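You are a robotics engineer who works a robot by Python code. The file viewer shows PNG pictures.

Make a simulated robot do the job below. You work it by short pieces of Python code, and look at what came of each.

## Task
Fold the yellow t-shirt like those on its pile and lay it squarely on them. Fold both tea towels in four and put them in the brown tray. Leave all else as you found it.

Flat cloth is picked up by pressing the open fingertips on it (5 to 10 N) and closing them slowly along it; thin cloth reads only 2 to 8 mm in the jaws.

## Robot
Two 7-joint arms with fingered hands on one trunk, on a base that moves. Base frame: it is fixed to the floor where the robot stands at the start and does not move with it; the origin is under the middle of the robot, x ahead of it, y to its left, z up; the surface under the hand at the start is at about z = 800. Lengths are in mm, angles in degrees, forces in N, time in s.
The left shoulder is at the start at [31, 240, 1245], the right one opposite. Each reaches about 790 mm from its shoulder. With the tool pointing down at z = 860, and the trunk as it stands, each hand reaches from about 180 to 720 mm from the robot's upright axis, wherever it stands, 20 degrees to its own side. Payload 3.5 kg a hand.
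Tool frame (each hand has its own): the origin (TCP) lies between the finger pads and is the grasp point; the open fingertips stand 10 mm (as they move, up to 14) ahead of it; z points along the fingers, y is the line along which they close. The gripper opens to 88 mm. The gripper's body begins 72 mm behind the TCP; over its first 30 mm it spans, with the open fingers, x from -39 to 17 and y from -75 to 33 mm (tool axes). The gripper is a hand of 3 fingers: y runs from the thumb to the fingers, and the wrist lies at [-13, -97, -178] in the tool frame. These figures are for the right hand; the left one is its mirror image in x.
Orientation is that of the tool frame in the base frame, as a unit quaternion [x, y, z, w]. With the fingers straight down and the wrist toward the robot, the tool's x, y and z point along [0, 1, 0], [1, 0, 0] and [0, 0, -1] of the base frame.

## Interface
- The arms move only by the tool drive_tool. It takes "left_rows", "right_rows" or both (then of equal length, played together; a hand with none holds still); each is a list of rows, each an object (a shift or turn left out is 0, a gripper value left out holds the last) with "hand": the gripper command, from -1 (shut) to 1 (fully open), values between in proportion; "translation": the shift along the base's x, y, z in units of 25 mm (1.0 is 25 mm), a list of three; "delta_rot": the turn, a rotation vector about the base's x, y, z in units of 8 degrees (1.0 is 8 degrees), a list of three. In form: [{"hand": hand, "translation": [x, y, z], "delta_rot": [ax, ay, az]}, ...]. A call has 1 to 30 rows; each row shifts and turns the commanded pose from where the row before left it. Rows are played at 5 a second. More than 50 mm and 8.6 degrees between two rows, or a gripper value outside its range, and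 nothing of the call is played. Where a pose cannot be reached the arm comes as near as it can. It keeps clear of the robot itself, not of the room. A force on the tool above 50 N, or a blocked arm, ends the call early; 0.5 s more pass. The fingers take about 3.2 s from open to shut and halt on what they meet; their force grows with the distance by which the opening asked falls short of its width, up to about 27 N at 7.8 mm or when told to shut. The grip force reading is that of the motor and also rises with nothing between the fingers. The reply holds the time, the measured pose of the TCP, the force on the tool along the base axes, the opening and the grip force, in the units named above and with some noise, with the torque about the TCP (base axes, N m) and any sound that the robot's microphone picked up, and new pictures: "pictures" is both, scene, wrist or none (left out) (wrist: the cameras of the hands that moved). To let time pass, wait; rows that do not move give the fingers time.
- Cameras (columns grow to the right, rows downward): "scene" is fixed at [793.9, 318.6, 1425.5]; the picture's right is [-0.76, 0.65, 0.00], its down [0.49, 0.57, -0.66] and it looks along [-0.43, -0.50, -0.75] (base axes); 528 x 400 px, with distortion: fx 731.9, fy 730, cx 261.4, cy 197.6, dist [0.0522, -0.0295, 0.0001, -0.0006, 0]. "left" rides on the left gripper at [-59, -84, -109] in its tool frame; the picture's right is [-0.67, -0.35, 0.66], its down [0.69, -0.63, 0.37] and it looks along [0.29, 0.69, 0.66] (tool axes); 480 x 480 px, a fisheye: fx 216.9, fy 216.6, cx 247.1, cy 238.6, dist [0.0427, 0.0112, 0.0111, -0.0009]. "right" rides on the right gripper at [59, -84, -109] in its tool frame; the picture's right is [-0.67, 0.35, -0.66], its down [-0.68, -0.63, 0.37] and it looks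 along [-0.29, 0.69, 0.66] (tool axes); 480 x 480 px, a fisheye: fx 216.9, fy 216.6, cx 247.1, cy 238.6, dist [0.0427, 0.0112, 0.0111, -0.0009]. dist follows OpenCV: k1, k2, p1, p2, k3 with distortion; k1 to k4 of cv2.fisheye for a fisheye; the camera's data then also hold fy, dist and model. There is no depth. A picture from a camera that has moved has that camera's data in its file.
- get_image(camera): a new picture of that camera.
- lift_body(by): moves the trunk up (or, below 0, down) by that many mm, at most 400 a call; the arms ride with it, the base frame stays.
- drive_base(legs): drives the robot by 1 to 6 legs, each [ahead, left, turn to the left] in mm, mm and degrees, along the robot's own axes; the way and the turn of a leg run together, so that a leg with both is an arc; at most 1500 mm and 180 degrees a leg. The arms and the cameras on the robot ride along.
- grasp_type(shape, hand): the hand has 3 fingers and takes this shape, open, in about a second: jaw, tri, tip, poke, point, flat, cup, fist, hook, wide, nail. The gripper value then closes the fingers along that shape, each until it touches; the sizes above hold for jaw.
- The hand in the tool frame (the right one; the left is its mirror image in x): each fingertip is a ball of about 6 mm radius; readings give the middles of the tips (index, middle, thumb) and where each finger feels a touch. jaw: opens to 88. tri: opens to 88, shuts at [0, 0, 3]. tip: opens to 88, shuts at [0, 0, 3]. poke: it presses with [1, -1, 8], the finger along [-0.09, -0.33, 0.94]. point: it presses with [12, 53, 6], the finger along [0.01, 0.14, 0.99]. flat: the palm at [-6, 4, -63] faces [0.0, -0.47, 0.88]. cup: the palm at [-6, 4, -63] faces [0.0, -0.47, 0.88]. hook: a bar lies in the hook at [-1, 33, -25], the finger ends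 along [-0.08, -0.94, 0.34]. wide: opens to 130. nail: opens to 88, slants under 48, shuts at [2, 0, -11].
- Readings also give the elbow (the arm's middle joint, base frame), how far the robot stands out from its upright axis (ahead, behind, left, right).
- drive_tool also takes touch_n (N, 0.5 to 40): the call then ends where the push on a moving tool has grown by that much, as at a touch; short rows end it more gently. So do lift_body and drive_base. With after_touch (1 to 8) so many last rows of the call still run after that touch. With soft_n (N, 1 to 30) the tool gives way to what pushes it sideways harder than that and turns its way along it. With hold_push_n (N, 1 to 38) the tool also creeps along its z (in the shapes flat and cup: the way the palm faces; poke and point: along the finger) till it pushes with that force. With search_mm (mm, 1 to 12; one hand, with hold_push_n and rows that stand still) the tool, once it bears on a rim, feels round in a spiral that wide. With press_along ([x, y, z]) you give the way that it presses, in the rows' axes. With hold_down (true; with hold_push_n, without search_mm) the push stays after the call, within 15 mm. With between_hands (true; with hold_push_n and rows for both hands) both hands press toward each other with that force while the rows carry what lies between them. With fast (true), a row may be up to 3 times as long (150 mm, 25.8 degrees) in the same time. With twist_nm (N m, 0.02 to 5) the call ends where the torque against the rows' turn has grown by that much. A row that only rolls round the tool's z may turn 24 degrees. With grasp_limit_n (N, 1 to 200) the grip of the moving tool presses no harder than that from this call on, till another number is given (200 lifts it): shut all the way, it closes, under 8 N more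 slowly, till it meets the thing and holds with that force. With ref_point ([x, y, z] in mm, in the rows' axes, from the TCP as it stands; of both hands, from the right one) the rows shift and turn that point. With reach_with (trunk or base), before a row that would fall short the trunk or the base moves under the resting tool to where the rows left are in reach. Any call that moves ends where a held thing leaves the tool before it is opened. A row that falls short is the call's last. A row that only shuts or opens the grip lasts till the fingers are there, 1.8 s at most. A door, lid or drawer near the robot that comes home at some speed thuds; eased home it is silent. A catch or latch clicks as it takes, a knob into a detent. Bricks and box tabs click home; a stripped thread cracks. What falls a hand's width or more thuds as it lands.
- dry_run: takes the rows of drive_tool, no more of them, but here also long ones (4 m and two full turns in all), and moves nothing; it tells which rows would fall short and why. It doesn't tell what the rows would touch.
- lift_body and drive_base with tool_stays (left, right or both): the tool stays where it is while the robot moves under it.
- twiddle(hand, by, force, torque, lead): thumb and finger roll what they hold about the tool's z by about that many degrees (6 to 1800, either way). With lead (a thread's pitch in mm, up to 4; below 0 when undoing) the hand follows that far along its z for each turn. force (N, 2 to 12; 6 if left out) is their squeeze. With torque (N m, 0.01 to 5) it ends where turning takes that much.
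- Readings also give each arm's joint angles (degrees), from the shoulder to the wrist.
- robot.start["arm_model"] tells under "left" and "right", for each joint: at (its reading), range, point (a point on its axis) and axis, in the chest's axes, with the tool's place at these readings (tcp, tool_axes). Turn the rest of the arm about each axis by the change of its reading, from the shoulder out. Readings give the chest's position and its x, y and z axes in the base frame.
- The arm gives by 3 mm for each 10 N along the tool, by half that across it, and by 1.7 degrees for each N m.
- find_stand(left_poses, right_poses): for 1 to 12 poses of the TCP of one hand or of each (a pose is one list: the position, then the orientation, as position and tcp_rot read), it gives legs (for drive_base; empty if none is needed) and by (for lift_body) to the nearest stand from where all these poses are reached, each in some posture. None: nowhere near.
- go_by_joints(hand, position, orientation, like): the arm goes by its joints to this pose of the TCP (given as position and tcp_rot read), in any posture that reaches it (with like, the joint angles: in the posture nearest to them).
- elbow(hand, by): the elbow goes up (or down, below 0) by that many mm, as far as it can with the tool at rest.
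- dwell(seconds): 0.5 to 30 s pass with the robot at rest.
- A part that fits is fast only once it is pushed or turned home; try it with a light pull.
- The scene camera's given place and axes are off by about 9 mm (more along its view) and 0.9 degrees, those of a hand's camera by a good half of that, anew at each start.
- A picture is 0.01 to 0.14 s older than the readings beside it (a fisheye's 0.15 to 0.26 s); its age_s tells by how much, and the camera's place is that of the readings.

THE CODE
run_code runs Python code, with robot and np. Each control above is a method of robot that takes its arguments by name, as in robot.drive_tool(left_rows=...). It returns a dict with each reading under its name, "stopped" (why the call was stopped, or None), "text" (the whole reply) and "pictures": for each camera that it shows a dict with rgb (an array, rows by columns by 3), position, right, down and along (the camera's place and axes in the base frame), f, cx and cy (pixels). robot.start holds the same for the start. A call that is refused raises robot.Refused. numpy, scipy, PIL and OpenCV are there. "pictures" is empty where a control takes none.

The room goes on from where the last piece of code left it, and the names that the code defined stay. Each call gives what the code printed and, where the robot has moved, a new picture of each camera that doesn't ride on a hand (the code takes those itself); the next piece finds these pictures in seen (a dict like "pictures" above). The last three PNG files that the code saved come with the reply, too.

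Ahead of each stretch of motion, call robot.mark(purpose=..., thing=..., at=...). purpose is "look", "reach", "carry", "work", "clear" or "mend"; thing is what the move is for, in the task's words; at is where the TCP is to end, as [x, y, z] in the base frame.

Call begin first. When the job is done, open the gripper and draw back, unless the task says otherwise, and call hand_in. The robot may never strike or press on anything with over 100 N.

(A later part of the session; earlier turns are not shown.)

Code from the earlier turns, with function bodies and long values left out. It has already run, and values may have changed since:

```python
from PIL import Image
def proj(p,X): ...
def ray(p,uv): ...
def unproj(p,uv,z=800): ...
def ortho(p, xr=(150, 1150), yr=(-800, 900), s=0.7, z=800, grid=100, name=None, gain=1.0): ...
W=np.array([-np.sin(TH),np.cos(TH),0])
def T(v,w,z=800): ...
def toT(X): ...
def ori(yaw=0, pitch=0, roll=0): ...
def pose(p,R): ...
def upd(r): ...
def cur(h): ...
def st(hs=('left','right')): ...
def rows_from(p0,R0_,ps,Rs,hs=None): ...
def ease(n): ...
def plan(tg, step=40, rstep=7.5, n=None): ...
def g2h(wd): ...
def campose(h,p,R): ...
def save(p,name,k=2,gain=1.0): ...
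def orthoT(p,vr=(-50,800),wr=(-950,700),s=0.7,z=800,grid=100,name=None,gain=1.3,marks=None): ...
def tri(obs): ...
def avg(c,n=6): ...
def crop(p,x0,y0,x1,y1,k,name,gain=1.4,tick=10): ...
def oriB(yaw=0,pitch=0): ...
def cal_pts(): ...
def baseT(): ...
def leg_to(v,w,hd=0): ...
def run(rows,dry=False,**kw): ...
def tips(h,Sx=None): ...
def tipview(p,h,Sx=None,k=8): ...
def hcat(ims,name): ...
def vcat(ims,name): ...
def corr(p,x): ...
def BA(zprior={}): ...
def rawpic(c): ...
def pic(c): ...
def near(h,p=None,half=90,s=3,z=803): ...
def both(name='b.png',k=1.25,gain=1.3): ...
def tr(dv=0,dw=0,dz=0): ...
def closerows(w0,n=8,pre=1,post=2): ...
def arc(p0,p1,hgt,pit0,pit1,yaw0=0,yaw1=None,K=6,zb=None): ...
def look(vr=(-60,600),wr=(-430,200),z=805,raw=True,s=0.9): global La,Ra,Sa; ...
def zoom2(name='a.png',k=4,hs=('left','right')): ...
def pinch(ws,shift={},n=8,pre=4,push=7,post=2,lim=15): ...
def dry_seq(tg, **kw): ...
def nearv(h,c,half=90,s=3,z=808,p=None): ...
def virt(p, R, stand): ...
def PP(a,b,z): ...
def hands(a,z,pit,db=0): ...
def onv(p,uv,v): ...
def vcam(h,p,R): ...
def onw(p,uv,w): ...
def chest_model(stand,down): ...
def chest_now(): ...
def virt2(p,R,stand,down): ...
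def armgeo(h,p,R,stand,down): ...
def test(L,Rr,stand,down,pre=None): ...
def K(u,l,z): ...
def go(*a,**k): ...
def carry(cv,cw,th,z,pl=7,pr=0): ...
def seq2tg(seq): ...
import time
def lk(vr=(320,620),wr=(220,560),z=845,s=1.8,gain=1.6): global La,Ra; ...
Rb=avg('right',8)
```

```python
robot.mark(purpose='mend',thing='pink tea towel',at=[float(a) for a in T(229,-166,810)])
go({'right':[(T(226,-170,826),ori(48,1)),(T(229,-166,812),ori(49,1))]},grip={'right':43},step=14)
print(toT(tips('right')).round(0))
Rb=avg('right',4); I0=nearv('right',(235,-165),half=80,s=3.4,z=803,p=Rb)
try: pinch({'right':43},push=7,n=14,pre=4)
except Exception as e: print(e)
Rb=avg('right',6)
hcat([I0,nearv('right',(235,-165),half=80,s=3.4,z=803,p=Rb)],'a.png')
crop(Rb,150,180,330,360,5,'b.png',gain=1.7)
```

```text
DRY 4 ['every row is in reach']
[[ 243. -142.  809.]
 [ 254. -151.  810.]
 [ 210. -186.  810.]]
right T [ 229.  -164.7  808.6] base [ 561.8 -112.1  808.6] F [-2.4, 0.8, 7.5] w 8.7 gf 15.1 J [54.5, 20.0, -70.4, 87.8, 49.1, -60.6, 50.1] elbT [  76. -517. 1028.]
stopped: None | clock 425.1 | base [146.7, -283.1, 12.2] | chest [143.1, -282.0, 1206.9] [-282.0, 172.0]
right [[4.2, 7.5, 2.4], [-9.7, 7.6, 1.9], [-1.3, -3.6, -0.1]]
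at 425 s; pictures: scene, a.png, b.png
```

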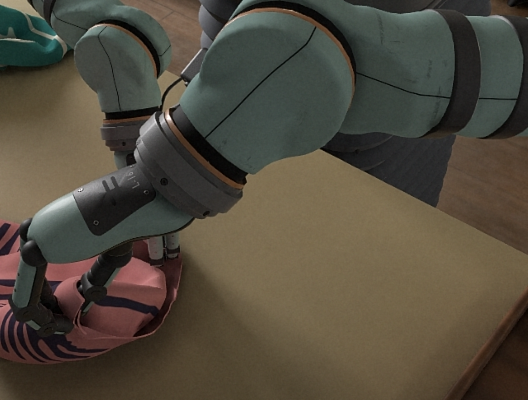

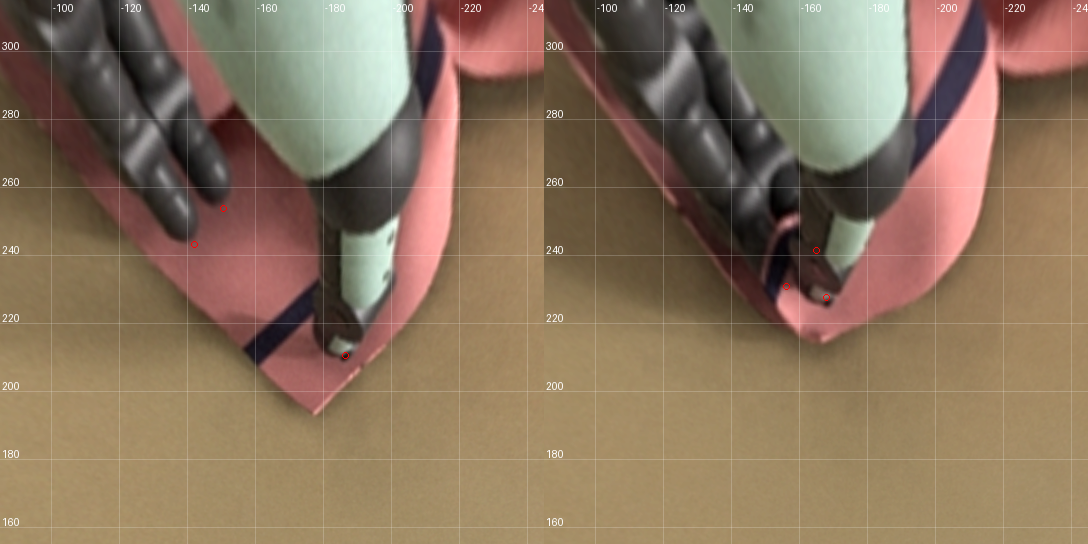

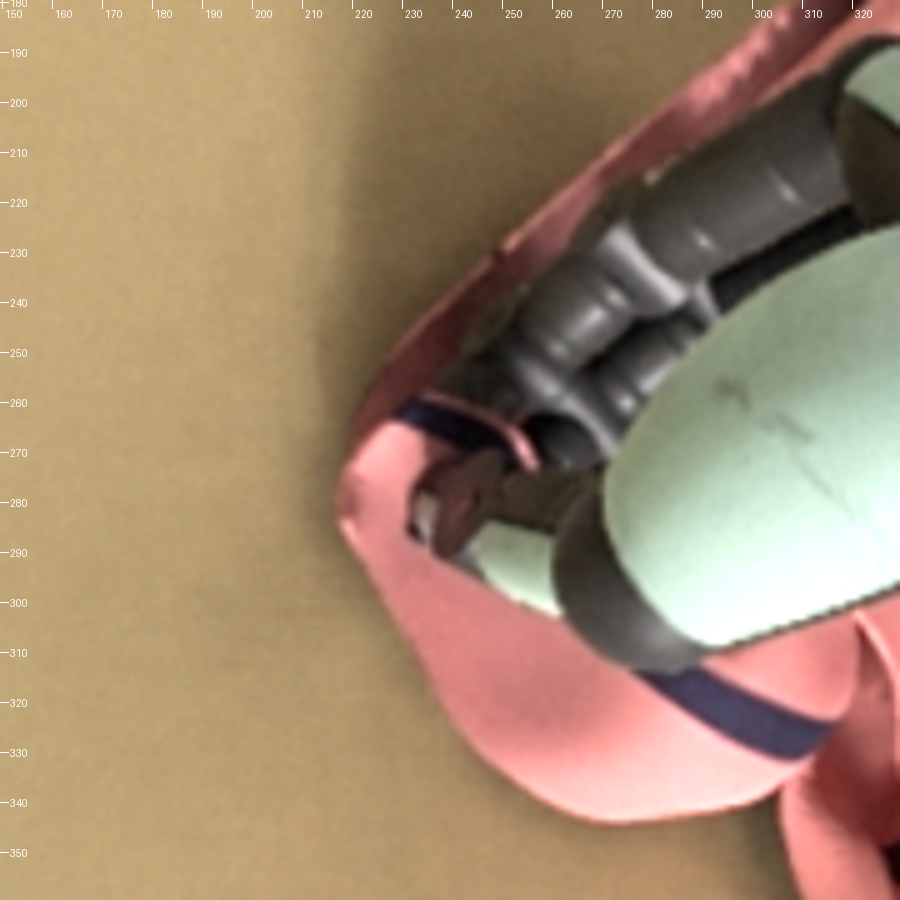

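```python
tg={'left':[(T(400,-45,1055),ori(-35,17,3)),(T(350,-45,1110),ori(-55,22,10)),(T(300,-50,1135),ori(-72,25,18))],
    'right':[(T(235,-175,870),ori(52,4,0)),(T(268,-275,1010),ori(66,16,-5)),(T(300,-350,1135),ori(78,28,-10))]}
robot.mark(purpose='work',thing='pink tea towel',at=[float(a) for a in T(300,-350,1135)])
go(tg,step=30)
st(); time.sleep(1.5)
La=avg('left',3);Ra=avg('right',3);Sa=avg('scene',3)
both(k=1.3)
```

```text
DRY 13 ['every row is in reach']
left T [ 300.5  -49.7 1134.6] base [ 607.2   15.5 1134.6] F [-2.4, -3.5, -3.7] w 4.0 gf 15.2 J [46.0, 68.6, -21.8, 109.8, 114.6, -57.0, -19.3] elbT [ -10.  250. 1153.]
right T [ 300.1 -350.8 1132.6] base [ 670.9 -278.8 1132.6] F [-1.1, 2.6, -1.1] w 5.8 gf 15.3 J [61.4, 64.3, -40.8, 103.9, 126.1, -50.7, -26.0] elbT [  40. -703. 1177.]
stopped: None | clock 428.8 | base [146.7, -283.1, 12.2] | chest [144.0, -282.6, 1206.9] [-282.0, 172.0]
at 431 s; pictures: scene, b.png
```

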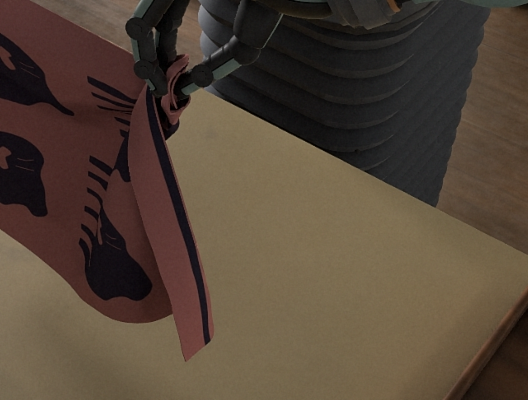

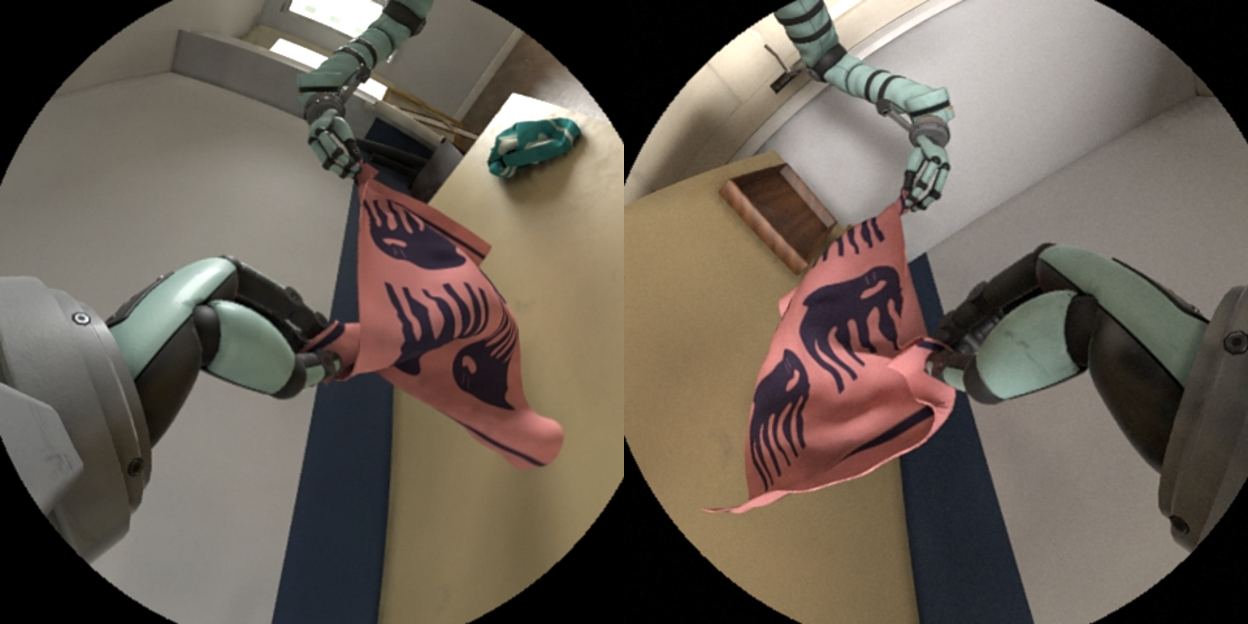

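```python
La=avg('left',6);Ra=avg('right',6);Sa=avg('scene',4)
crop(La,240,110,450,380,4,'a.png',gain=1.6,tick=10)
crop(Ra,50,140,290,410,4,'b.png',gain=1.6,tick=10)
crop(Sa,0,0,260,400,2,'c.png',gain=2.2,tick=20)
```

```text
at 434 s; pictures: a.png, b.png, c.png
```

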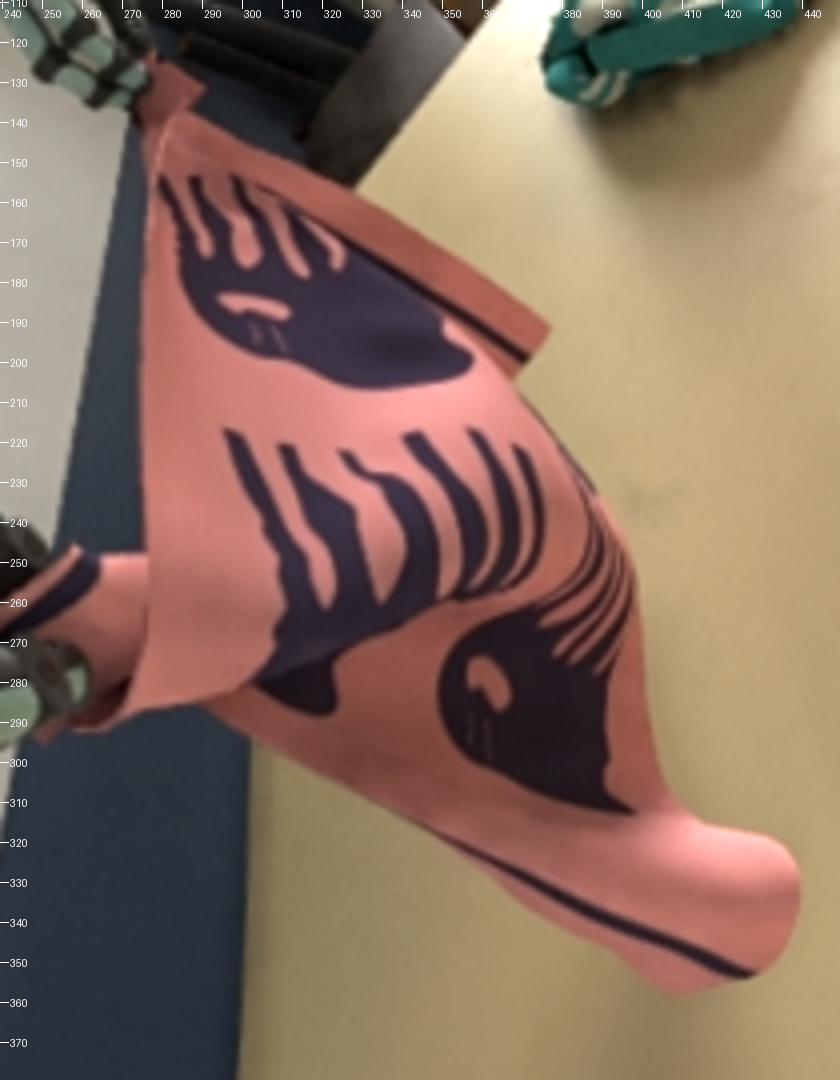

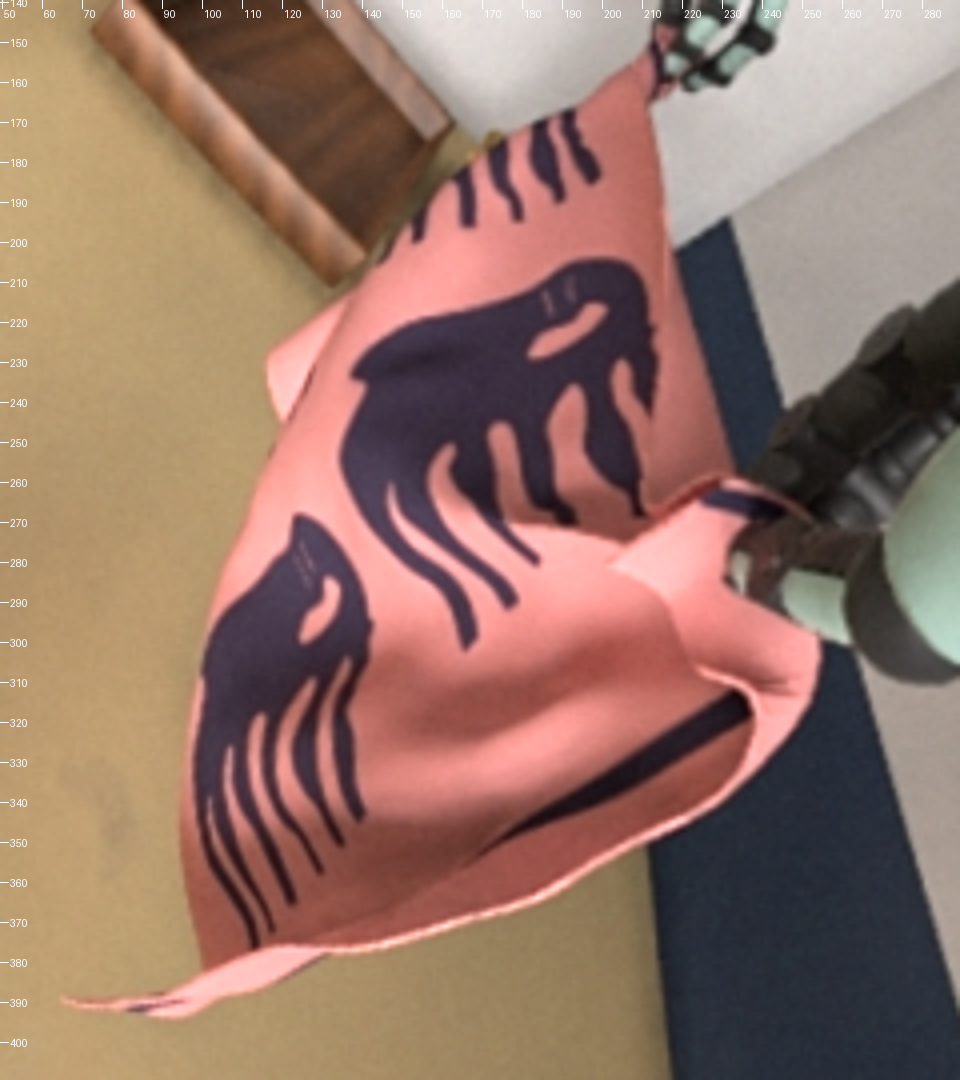

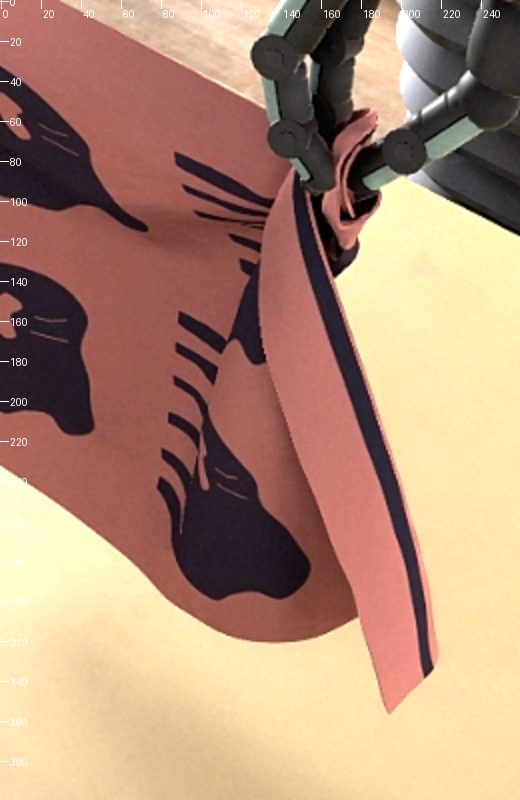

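```python
print('D',tri([(La,(377,191)),(Ra,(64,389))]))
print('D stripe',tri([(La,(371,199)),(Ra,(84,392))]))
print('B stripe',tri([(La,(428,353)),(Sa,(213,336))]))
print('B',tri([(La,(408,358)),(Sa,(193,356))]))
print('B bulge',tri([(La,(438,335)),(Ra,(116,231))]))
print('oct tip L',tri([(La,(398,313)),(Sa,(155,283))]))
print('oct tip top R',tri([(La,(357,199)),(Ra,(137,233))]))
```

```text
D (array([ 306.47670178, -376.72874622,  868.04810162]), [2.6, 2.6])
D stripe (array([ 331.11766899, -372.34386294,  867.38085471]), [0.8, 0.8])
B stripe (array([313.11713952, -30.99602145, 868.9661392 ]), [0.5, 0.5])
B (array([340.5686393 , -30.22730634, 874.95306642]), [1.2, 1.2])
B bulge (array([293.14756546, -51.39629899, 863.55225745]), [2.7, 2.7])
oct tip L (array([322.45278984, -83.68386606, 913.83729594]), [0.4, 0.4])
oct tip top R (array([ 279.22774142, -208.91079272, 1009.26255513]), [1.6, 1.6])
at 434 s; pictures: none, as the robot has not moved
```

```python
tg={'left':[(T(385,-85,1115),ori(-62,22,22)),(T(420,-88,1072),ori(-55,18,25)),(T(345,-50,985),ori(-55,15,22)),(T(250,-32,895),ori(-58,12,22)),(T(160,-28,835),ori(-60,10,22))],
    'right':[(T(385,-385,1115),ori(84,26,-16)),(T(420,-388,1072),ori(88,24,-18)),(T(345,-350,985),ori(88,18,-10)),(T(250,-332,890),ori(88,10,-3)),(T(160,-328,820),ori(88,4,0))]}
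robot.mark(purpose='work',thing='pink tea towel',at=[float(a) for a in T(160,-328,820)])
go(tg,step=28)
st()
look(vr=(60,520),wr=(-480,120),z=803,s=1.1)
```

```text
DRY 19 ['every row is in reach']
left T [159.4 -27.6 835.3] base [464.6   7.  835.3] F [-1.8, -3.0, -1.3] w 4.0 gf 14.9 J [4.6, 61.3, -35.4, 126.1, 38.5, -38.5, 3.7] elbT [-149.  254. 1045.]
right T [ 159.5 -328.3  819.7] base [ 528.8 -286.8  819.7] F [-0.6, 0.2, 0.8] w 5.8 gf 14.8 J [43.4, 50.8, -64.0, 106.6, 94.5, -50.5, -24.7] elbT [  16. -674. 1061.]
stopped: None | clock 438.7 | base [146.7, -283.1, 12.2] | chest [142.9, -282.7, 1206.3] [-282.0, 172.0]
at 439 s; pictures: scene, a.png, c.png, b.png
```

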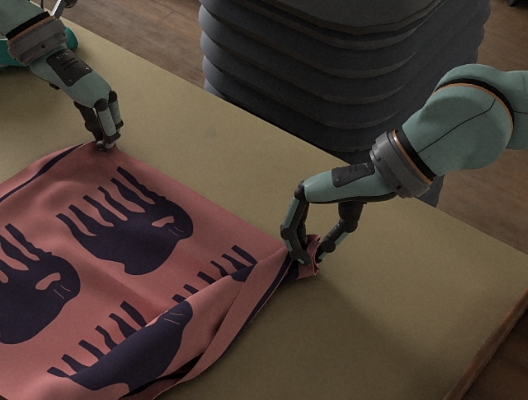

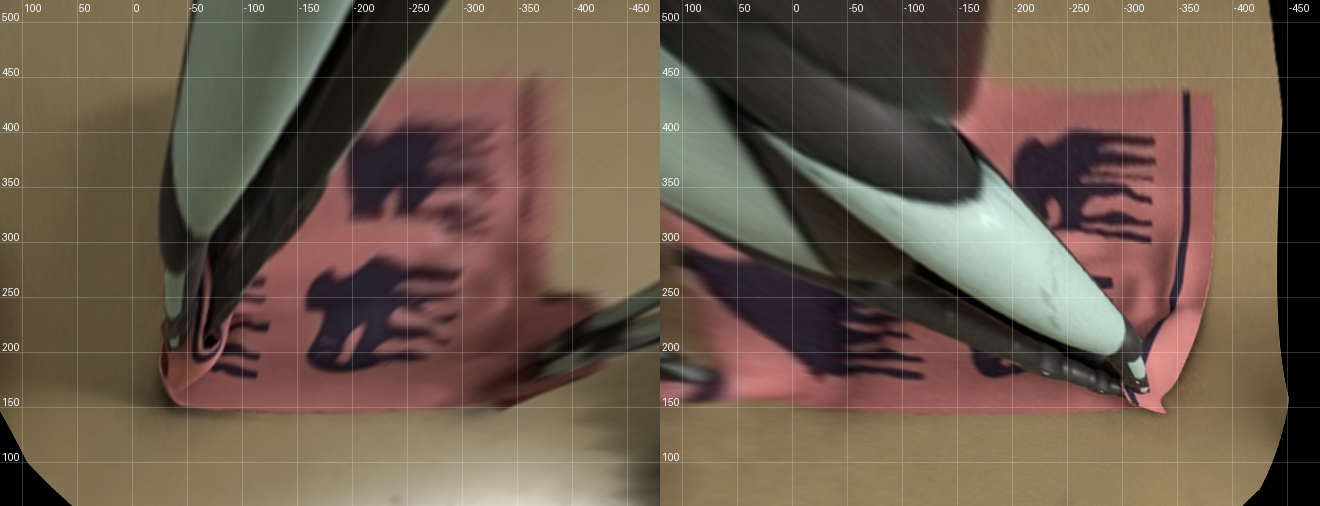

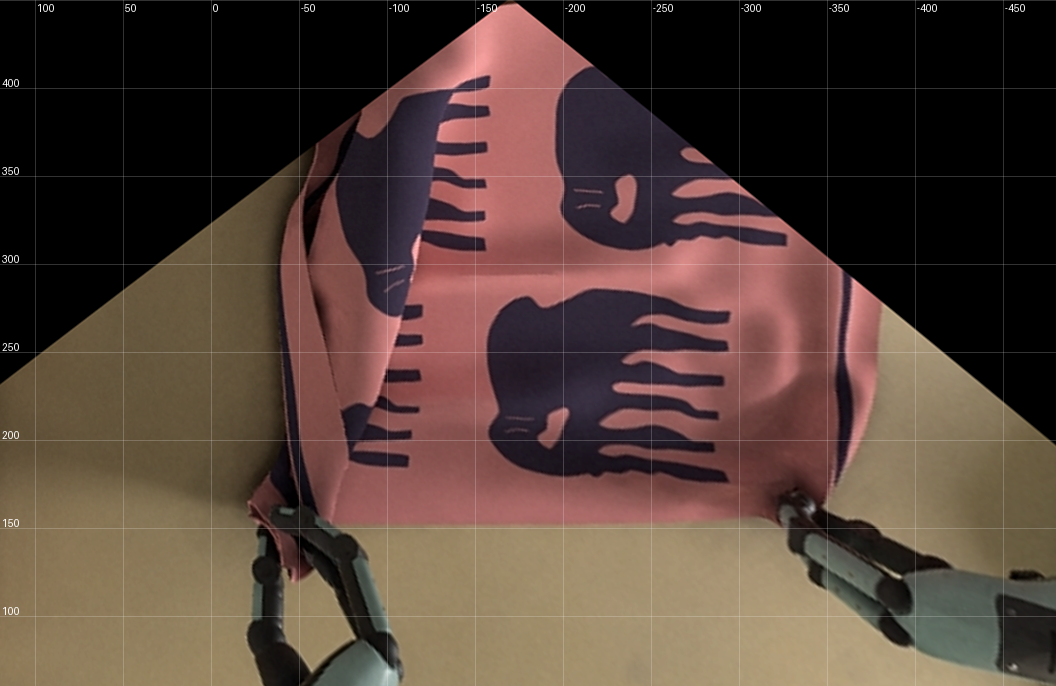

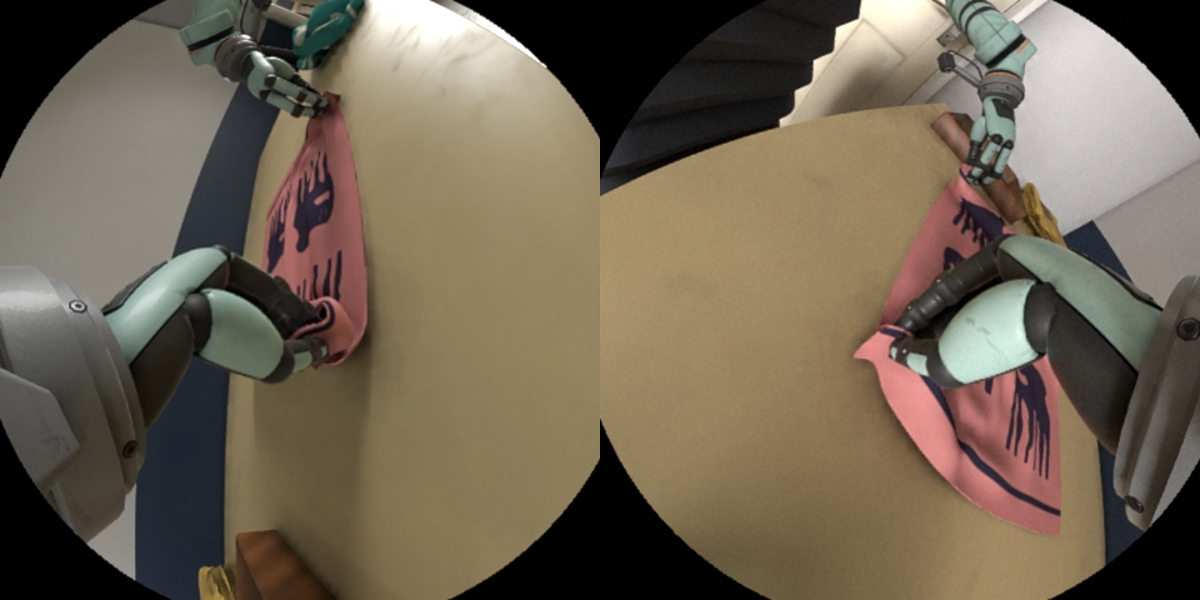

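```python
st()
robot.mark(purpose='work',thing='pink tea towel',at=[float(a) for a in T(118,-328,818)])
go({'left':[(T(118,-28,832),ori(-65,8,22))],'right':[(T(118,-328,818),ori(89,3,0))]},step=16)
robot.mark(purpose='reach',thing='pink tea towel',at=[float(a) for a in T(330,-230,900)])
run({'left':[{'hand':g2h(4+40*(i+1)/6),'translation':tr(-2,2.5,0)} for i in range(6)]})
go({'left':[(T(108,-8,872),ori(-66,8,20)),(T(215,-70,925),ori(-75,8,12)),(T(330,-200,905),ori(-82,4,8))]},step=36)
st()
look(vr=(40,480),wr=(-480,120),z=803,s=1.1)
```

```text
left T [159.4 -27.6 835.3] base [464.6   7.  835.3] F [-1.8, -3.0, -1.3] w 4.0 gf 14.9 J [4.6, 61.3, -35.4, 126.1, 38.5, -38.5, 3.7] elbT [-149.  254. 1045.]
right T [ 159.5 -328.3  819.7] base [ 528.8 -286.8  819.7] F [-0.6, 0.2, 0.8] w 5.8 gf 14.8 J [43.4, 50.8, -64.0, 106.6, 94.5, -50.5, -24.7] elbT [  16. -674. 1061.]
stopped: None | clock 438.7 | base [146.7, -283.1, 12.2] | chest [142.9, -282.7, 1206.3] [-282.0, 172.0]
DRY 3 ['every row is in reach']
DRY 11 ['every row is in reach']
left T [ 329.4 -201.1  905.2] base [ 667.7 -126.3  905.2] F [-2.7, -0.7, -0.7] w 41.9 gf 0.0 J [62.1, 37.0, -58.3, 79.7, 101.8, -58.6, -26.1] elbT [  95.  107. 1098.]
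right T [ 118.2 -328.6  817.7] base [ 488.5 -295.9  817.7] F [-0.9, -0.5, -0.4] w 5.8 gf 14.7 J [41.0, 52.8, -66.1, 114.7, 85.7, -51.2, -15.9] elbT [   3. -683. 1060.]
stopped: None | clock 444.1 | base [146.7, -283.1, 12.2] | chest [144.0, -283.1, 1207.0] [-282.0, 172.0]
at 444 s; pictures: scene, a.png, c.png, b.png
```

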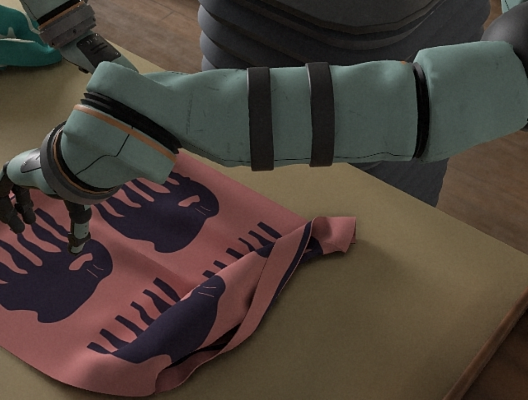

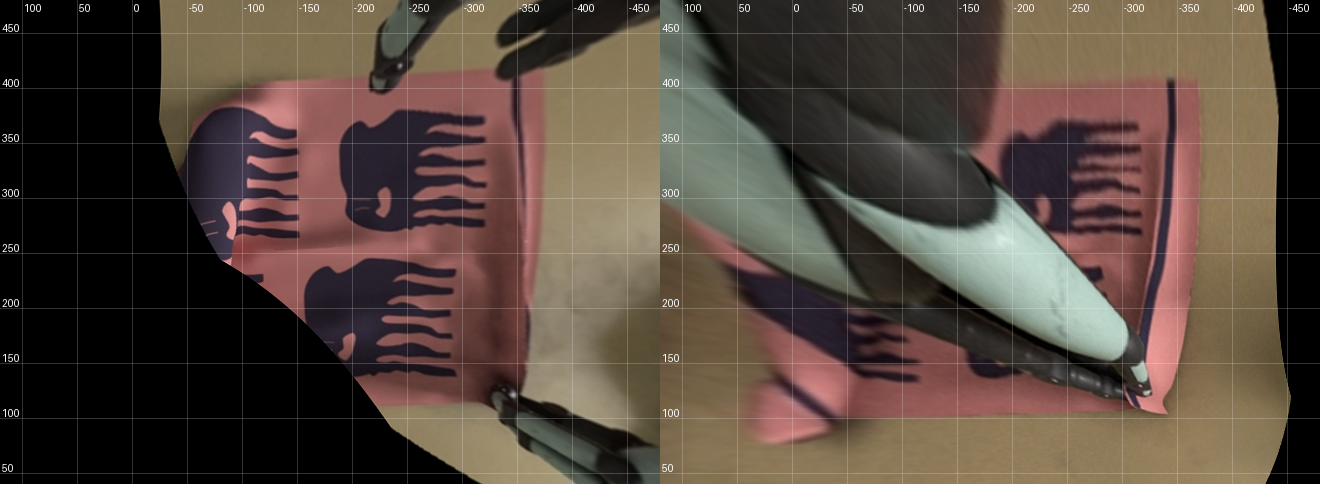

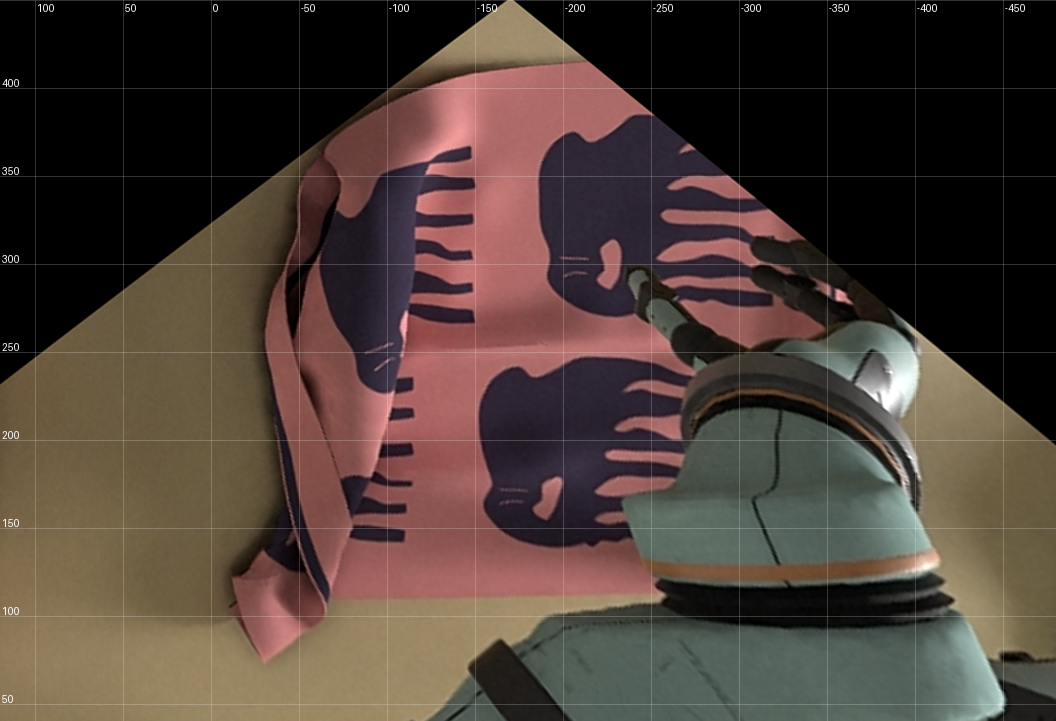

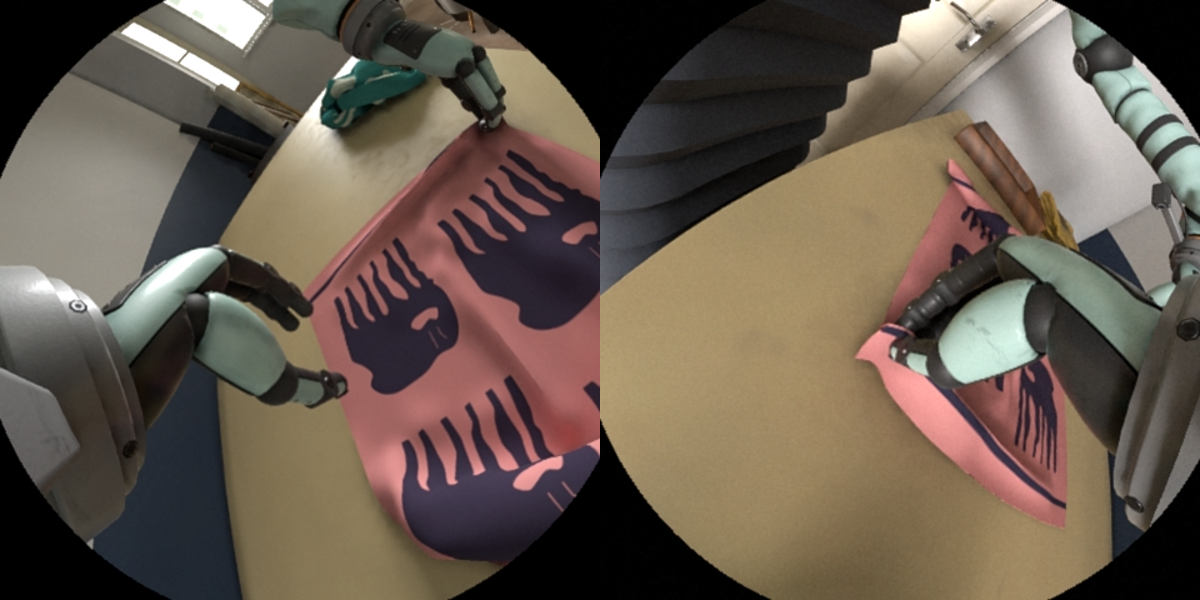

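```python
print(chest_now()[0], chest_model((-213,-243,0),40)[0])
def vt(seqL,seqR,stand,down):
    for h,sq in (('left',seqL),('right',seqR)):
        print(' ',h,[armgeo(h,p,R,stand,down)[2] for p,R in sq])
    dry_seq({'left':[virt2(p,R,stand,down) for p,R in seqL],'right':[virt2(p,R,stand,down) for p,R in seqR]})
stand=(-210,-330,0)
vt([(T(394,-337,880),ori(-88,0,5)),(T(394,-337,809),ori(-88,0,3))],[(T(118,-328,818),ori(89,3,0))]*2,stand,40)
vt([(T(410,-337,1100),ori(-88,10,20)),(T(420,-340,1230),ori(-88,15,35))],[(T(140,-328,1100),ori(89,10,-10)),(T(160,-340,1230),ori(89,15,-20))],stand,-130)
```

```text
[ 144.  -283.1 1207. ] [ 145.99699321 -282.94116305 1204.95707752]
  left [593, 619]
  right [389, 389]
['left hand would fall short: row 2 (row 2: the arm is stretched; short by 46.0 mm and 1.0 degrees; the last pose is in reach with the trunk moved by -100.0 mm; with reach_with the robot looks for a place from which the rows are in reach)']
  left [561, 515]
  right [339, 300]
['every row is in reach']
at 444 s; pictures: scene
```

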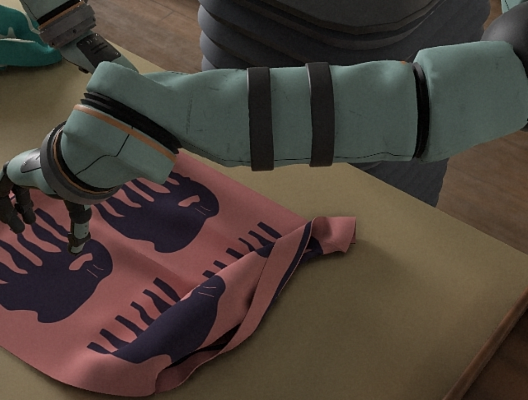

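```python
robot.mark(purpose='reach',thing='pink tea towel',at=[float(a) for a in T(394,-337,810)])
upd(robot.drive_base(legs=[leg_to(-212,-320,-18)],tool_stays='both')); print(baseT())
go({'left':[(T(375,-300,875),ori(-86,2,4)),(T(393,-336,842),ori(-88,0,1))]},grip={'left':43},step=30)
st()
La=avg('left',5);Ra=avg('right',5)
hcat([nearv('left',(380,-330),half=90,s=3.2,z=803,p=La),nearv('right',(380,-330),half=90,s=3.2,z=803,p=Ra)],'a.png'); both()
```

```text
(np.float64(-211.45129614429146), np.float64(-315.9058868696485), np.float64(-17.9))
DRY 6 ['every row is in reach']
left T [ 392.8 -336.5  841.9] base [ 758.5 -245.1  841.9] F [-2.2, -1.9, -2.1] w 41.9 gf 0.0 J [57.2, 38.7, -53.5, 59.4, 112.5, -63.9, -38.1] elbT [ 179.  -61. 1083.]
right T [ 117.6 -327.   817.9] base [ 487.6 -294.4  817.9] F [-1.5, 1.6, 0.8] w 5.8 gf 14.8 J [55.1, 21.6, -73.7, 94.4, 89.8, -59.2, -17.6] elbT [ -22. -676. 1032.]
stopped: None | clock 448.9 | base [163.7, -353.6, -5.6] | chest [161.1, -354.8, 1207.0] [-283.0, 172.0]
at 449 s; pictures: scene, a.png, b.png
```

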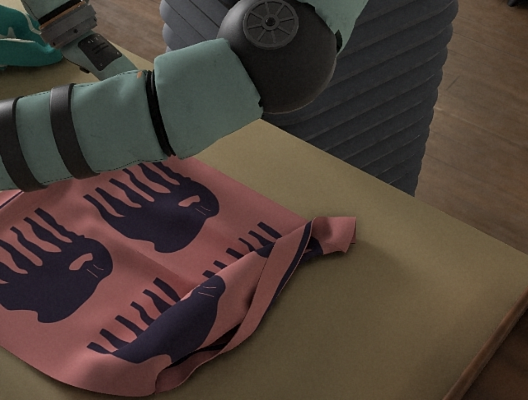

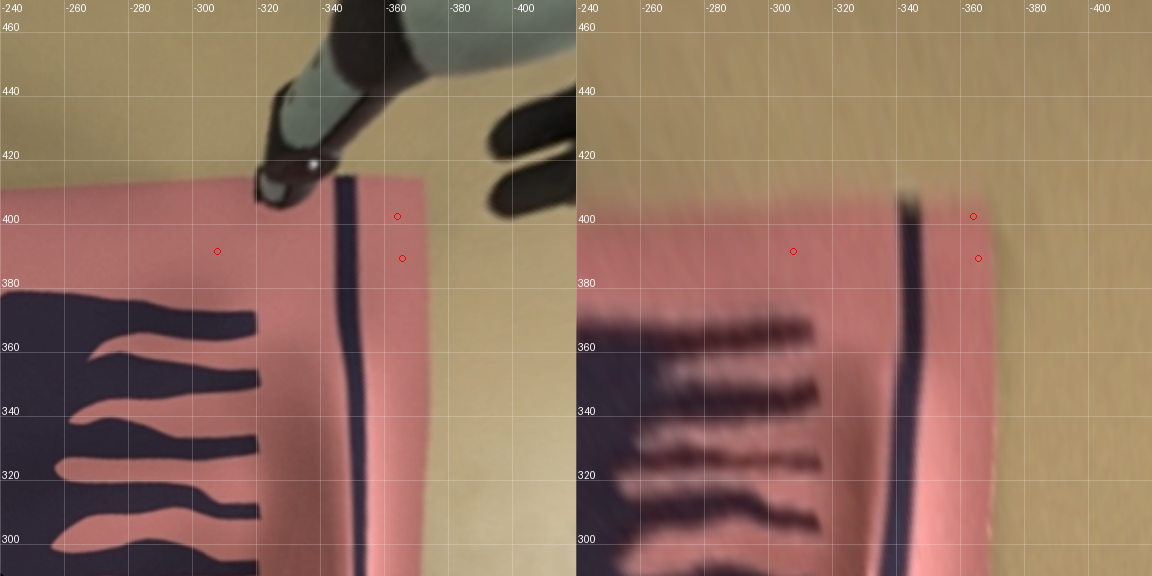

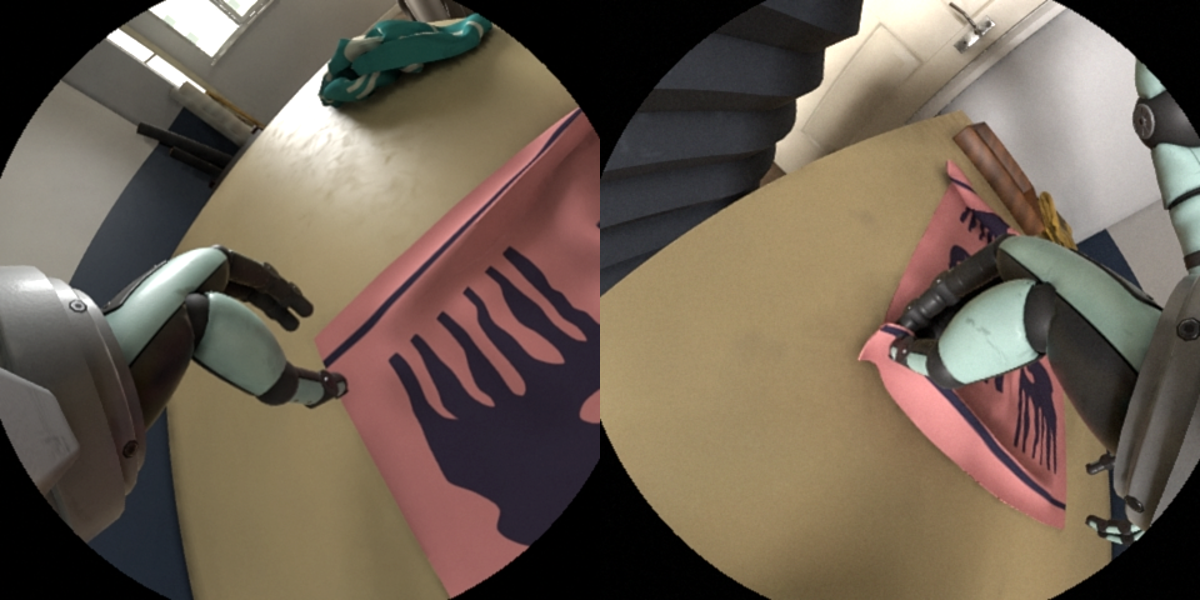

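```python
go({'left':[(T(392,-336,812),ori(-89,0,0))]},step=14)
pinch({'left':43},push=7,n=14,pre=3)
La=avg('left',4)
hcat([nearv('left',(380,-330),half=90,s=3.2,z=803,p=La),Image.fromarray(np.clip(La['rgb']*1.4,0,255).astype(np.uint8)).resize((576,576))],'a.png')
```

```text
DRY 3 ['every row is in reach']
left T [ 392.  -337.1  809.6] base [ 757.8 -245.9  809.6] F [-2.7, -2.6, 8.2] w 8.4 gf 14.6 J [56.1, 33.6, -51.6, 50.1, 114.4, -64.8, -46.1] elbT [ 174.  -82. 1068.]
stopped: None | clock 457.2 | base [163.7, -353.6, -5.6] | chest [159.9, -355.4, 1207.1] [-283.0, 172.0]
left [[-6.1, 6.3, 1.8], [10.1, 7.7, 2.2], [-0.8, -5.0, 1.9]]
at 457 s; pictures: scene, a.png
```

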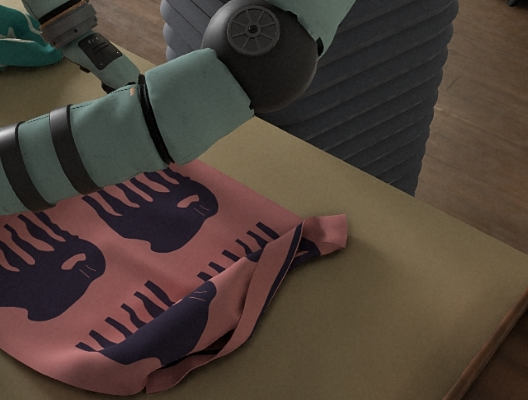

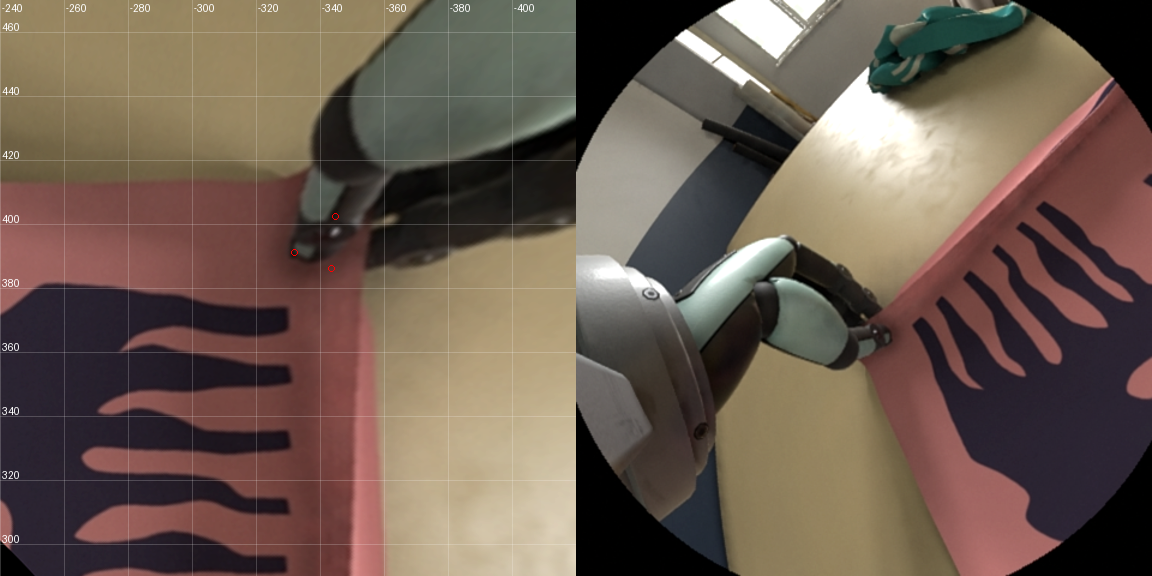

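```python
tg={'left':[(T(394,-325,880),ori(-89,3,3)),(T(408,-270,1050),ori(-89,14,18)),(T(425,-265,1240),ori(-89,25,32))],
    'right':[(T(122,-320,880),ori(89,5,-2)),(T(137,-268,1050),ori(89,14,-10)),(T(155,-265,1240),ori(89,25,-22))]}
robot.mark(purpose='work',thing='pink tea towel',at=[float(a) for a in T(425,-265,1240)])
go(tg,step=32)
st(); time.sleep(1.5)
La=avg('left',3);Ra=avg('right',3);Sa=avg('scene',3)
both(k=1.3)
```

```text
DRY 14 ['every row is in reach']
left T [ 424.5 -264.5 1236.7] base [ 774.1 -168.  1236.7] F [-5.3, 0.1, -4.9] w 7.9 gf 15.3 J [64.1, 72.1, -28.8, 93.9, 116.6, -57.4, -27.0] elbT [ 154.   71. 1215.]
right T [ 155.1 -265.3 1240.4] base [ 511.1 -226.2 1240.4] F [-0.8, 2.2, -2.4] w 5.8 gf 14.8 J [89.3, 27.2, -44.3, 112.1, 97.5, -62.8, 13.1] elbT [  48. -675. 1224.]
stopped: None | clock 461.2 | base [163.7, -353.6, -5.6] | chest [161.2, -354.2, 1206.9] [-283.0, 172.0]
at 463 s; pictures: scene, b.png
```

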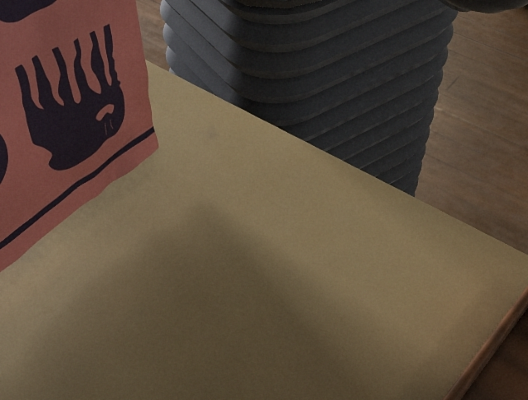

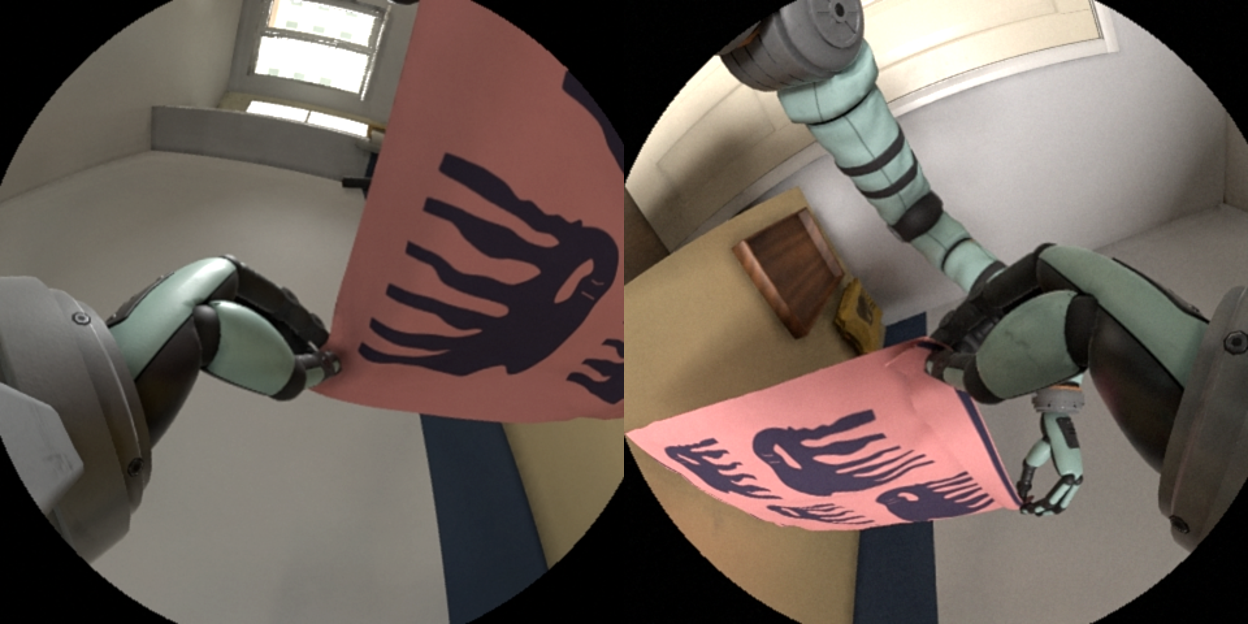

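```python
Ra=avg('right',5);Sa=avg('scene',4)
crop(Ra,0,240,330,430,3,'a.png',gain=1.4,tick=10)
crop(Sa,0,0,200,300,3,'b.png',gain=1.9,tick=10)
def on_w(p,uv,w):
    d=ray(p,[uv])[0];c=p['position'];t=(w-toT(c)[1])/(d@W);return toT(c+d*t).round(0)
for w in (-255,-265,-275): print(w,on_w(Sa,(158,147),w),on_w(Sa,(0,270),w),on_w(Ra,(2,331),w),on_w(Ra,(125,405),w))
```

```text
-255 [ 145. -255.  833.] [ 369. -255.  840.] [ 137. -255.  845.] [ 440. -255.  832.]
-265 [ 136. -265.  820.] [ 365. -265.  828.] [ 131. -265.  883.] [ 406. -265.  872.]
-275 [ 127. -275.  807.] [ 361. -275.  815.] [ 124. -275.  922.] [ 373. -275.  912.]
at 464 s; pictures: a.png, b.png
```

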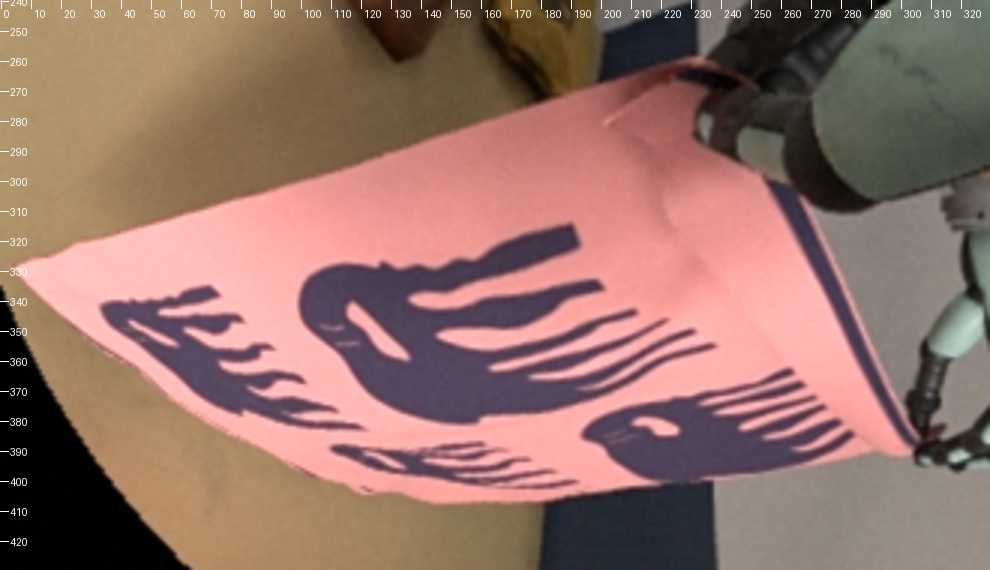

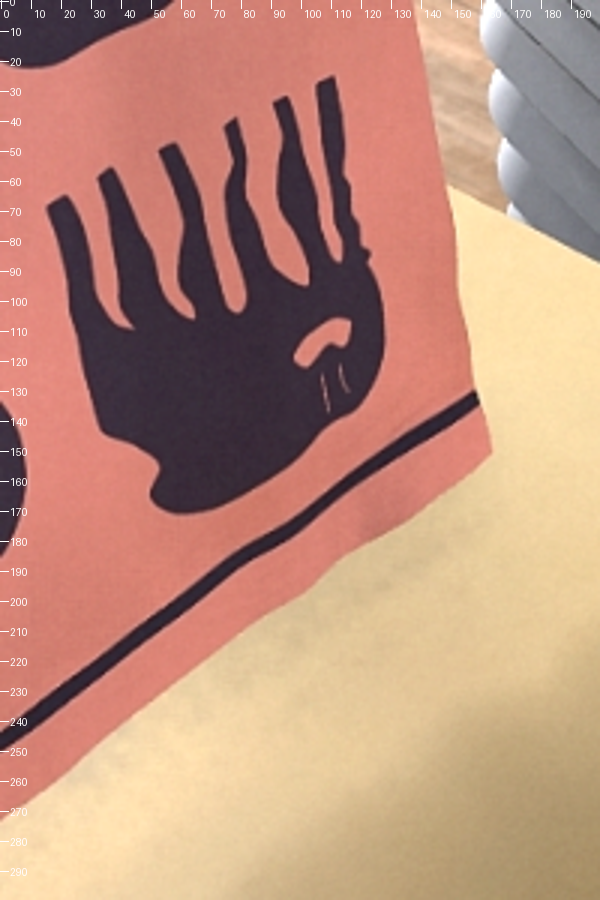

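```python
def pr(w,z,pl,pr_,rl,rr,vl=412,vr=141): return (T(vl,w,z),ori(-89,pl,rl)),(T(vr,w,z),ori(89,pr_,-rr))
wp=[pr(-300,1232,25,25,30,21,420,150),pr(-280,1195,22,24,27,18,415,144),pr(-170,1090,12,18,19,11),pr(-55,985,5,12,12,5)]
tg={'left':[a for a,b in wp],'right':[b for a,b in wp]}
robot.mark(purpose='work',thing='pink tea towel',at=[float(a) for a in T(412,-55,985)])
go(tg,step=24)
st()
look(vr=(60,500),wr=(-400,60),z=803,s=1.35)
```

```text
DRY 17 ["right hand would fall short: row 16, 17 (row 16: the arm would meet the robot's body; short by 6.0 mm and 0.0 degrees; no clear posture reaches the last pose from here; it does with the base 71.0 mm ahead and 71.0 to the left; it does with the tool turned by [15.0, 3.0, 1.0] degrees about the base axes; with reach_with the robot looks for a place from which the rows are in reach)"]
Traceback (most recent call last):
  File "code151", line 5, in <module>
    go(tg,step=24)
    ~~^^^^^^^^^^^^
  File "code82", line 4, in go
    r=_go2(*a,**k)
  File "code10", line 12, in go
    if 'every row is in reach' not in r['text'] and not force: raise RuntimeError('not in reach')
                                                               ^^^^^^^^^^^^^^^^^^^^^^^^^^^^^^^^^^
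RuntimeError: not in reach
at 464 s; pictures: scene
```

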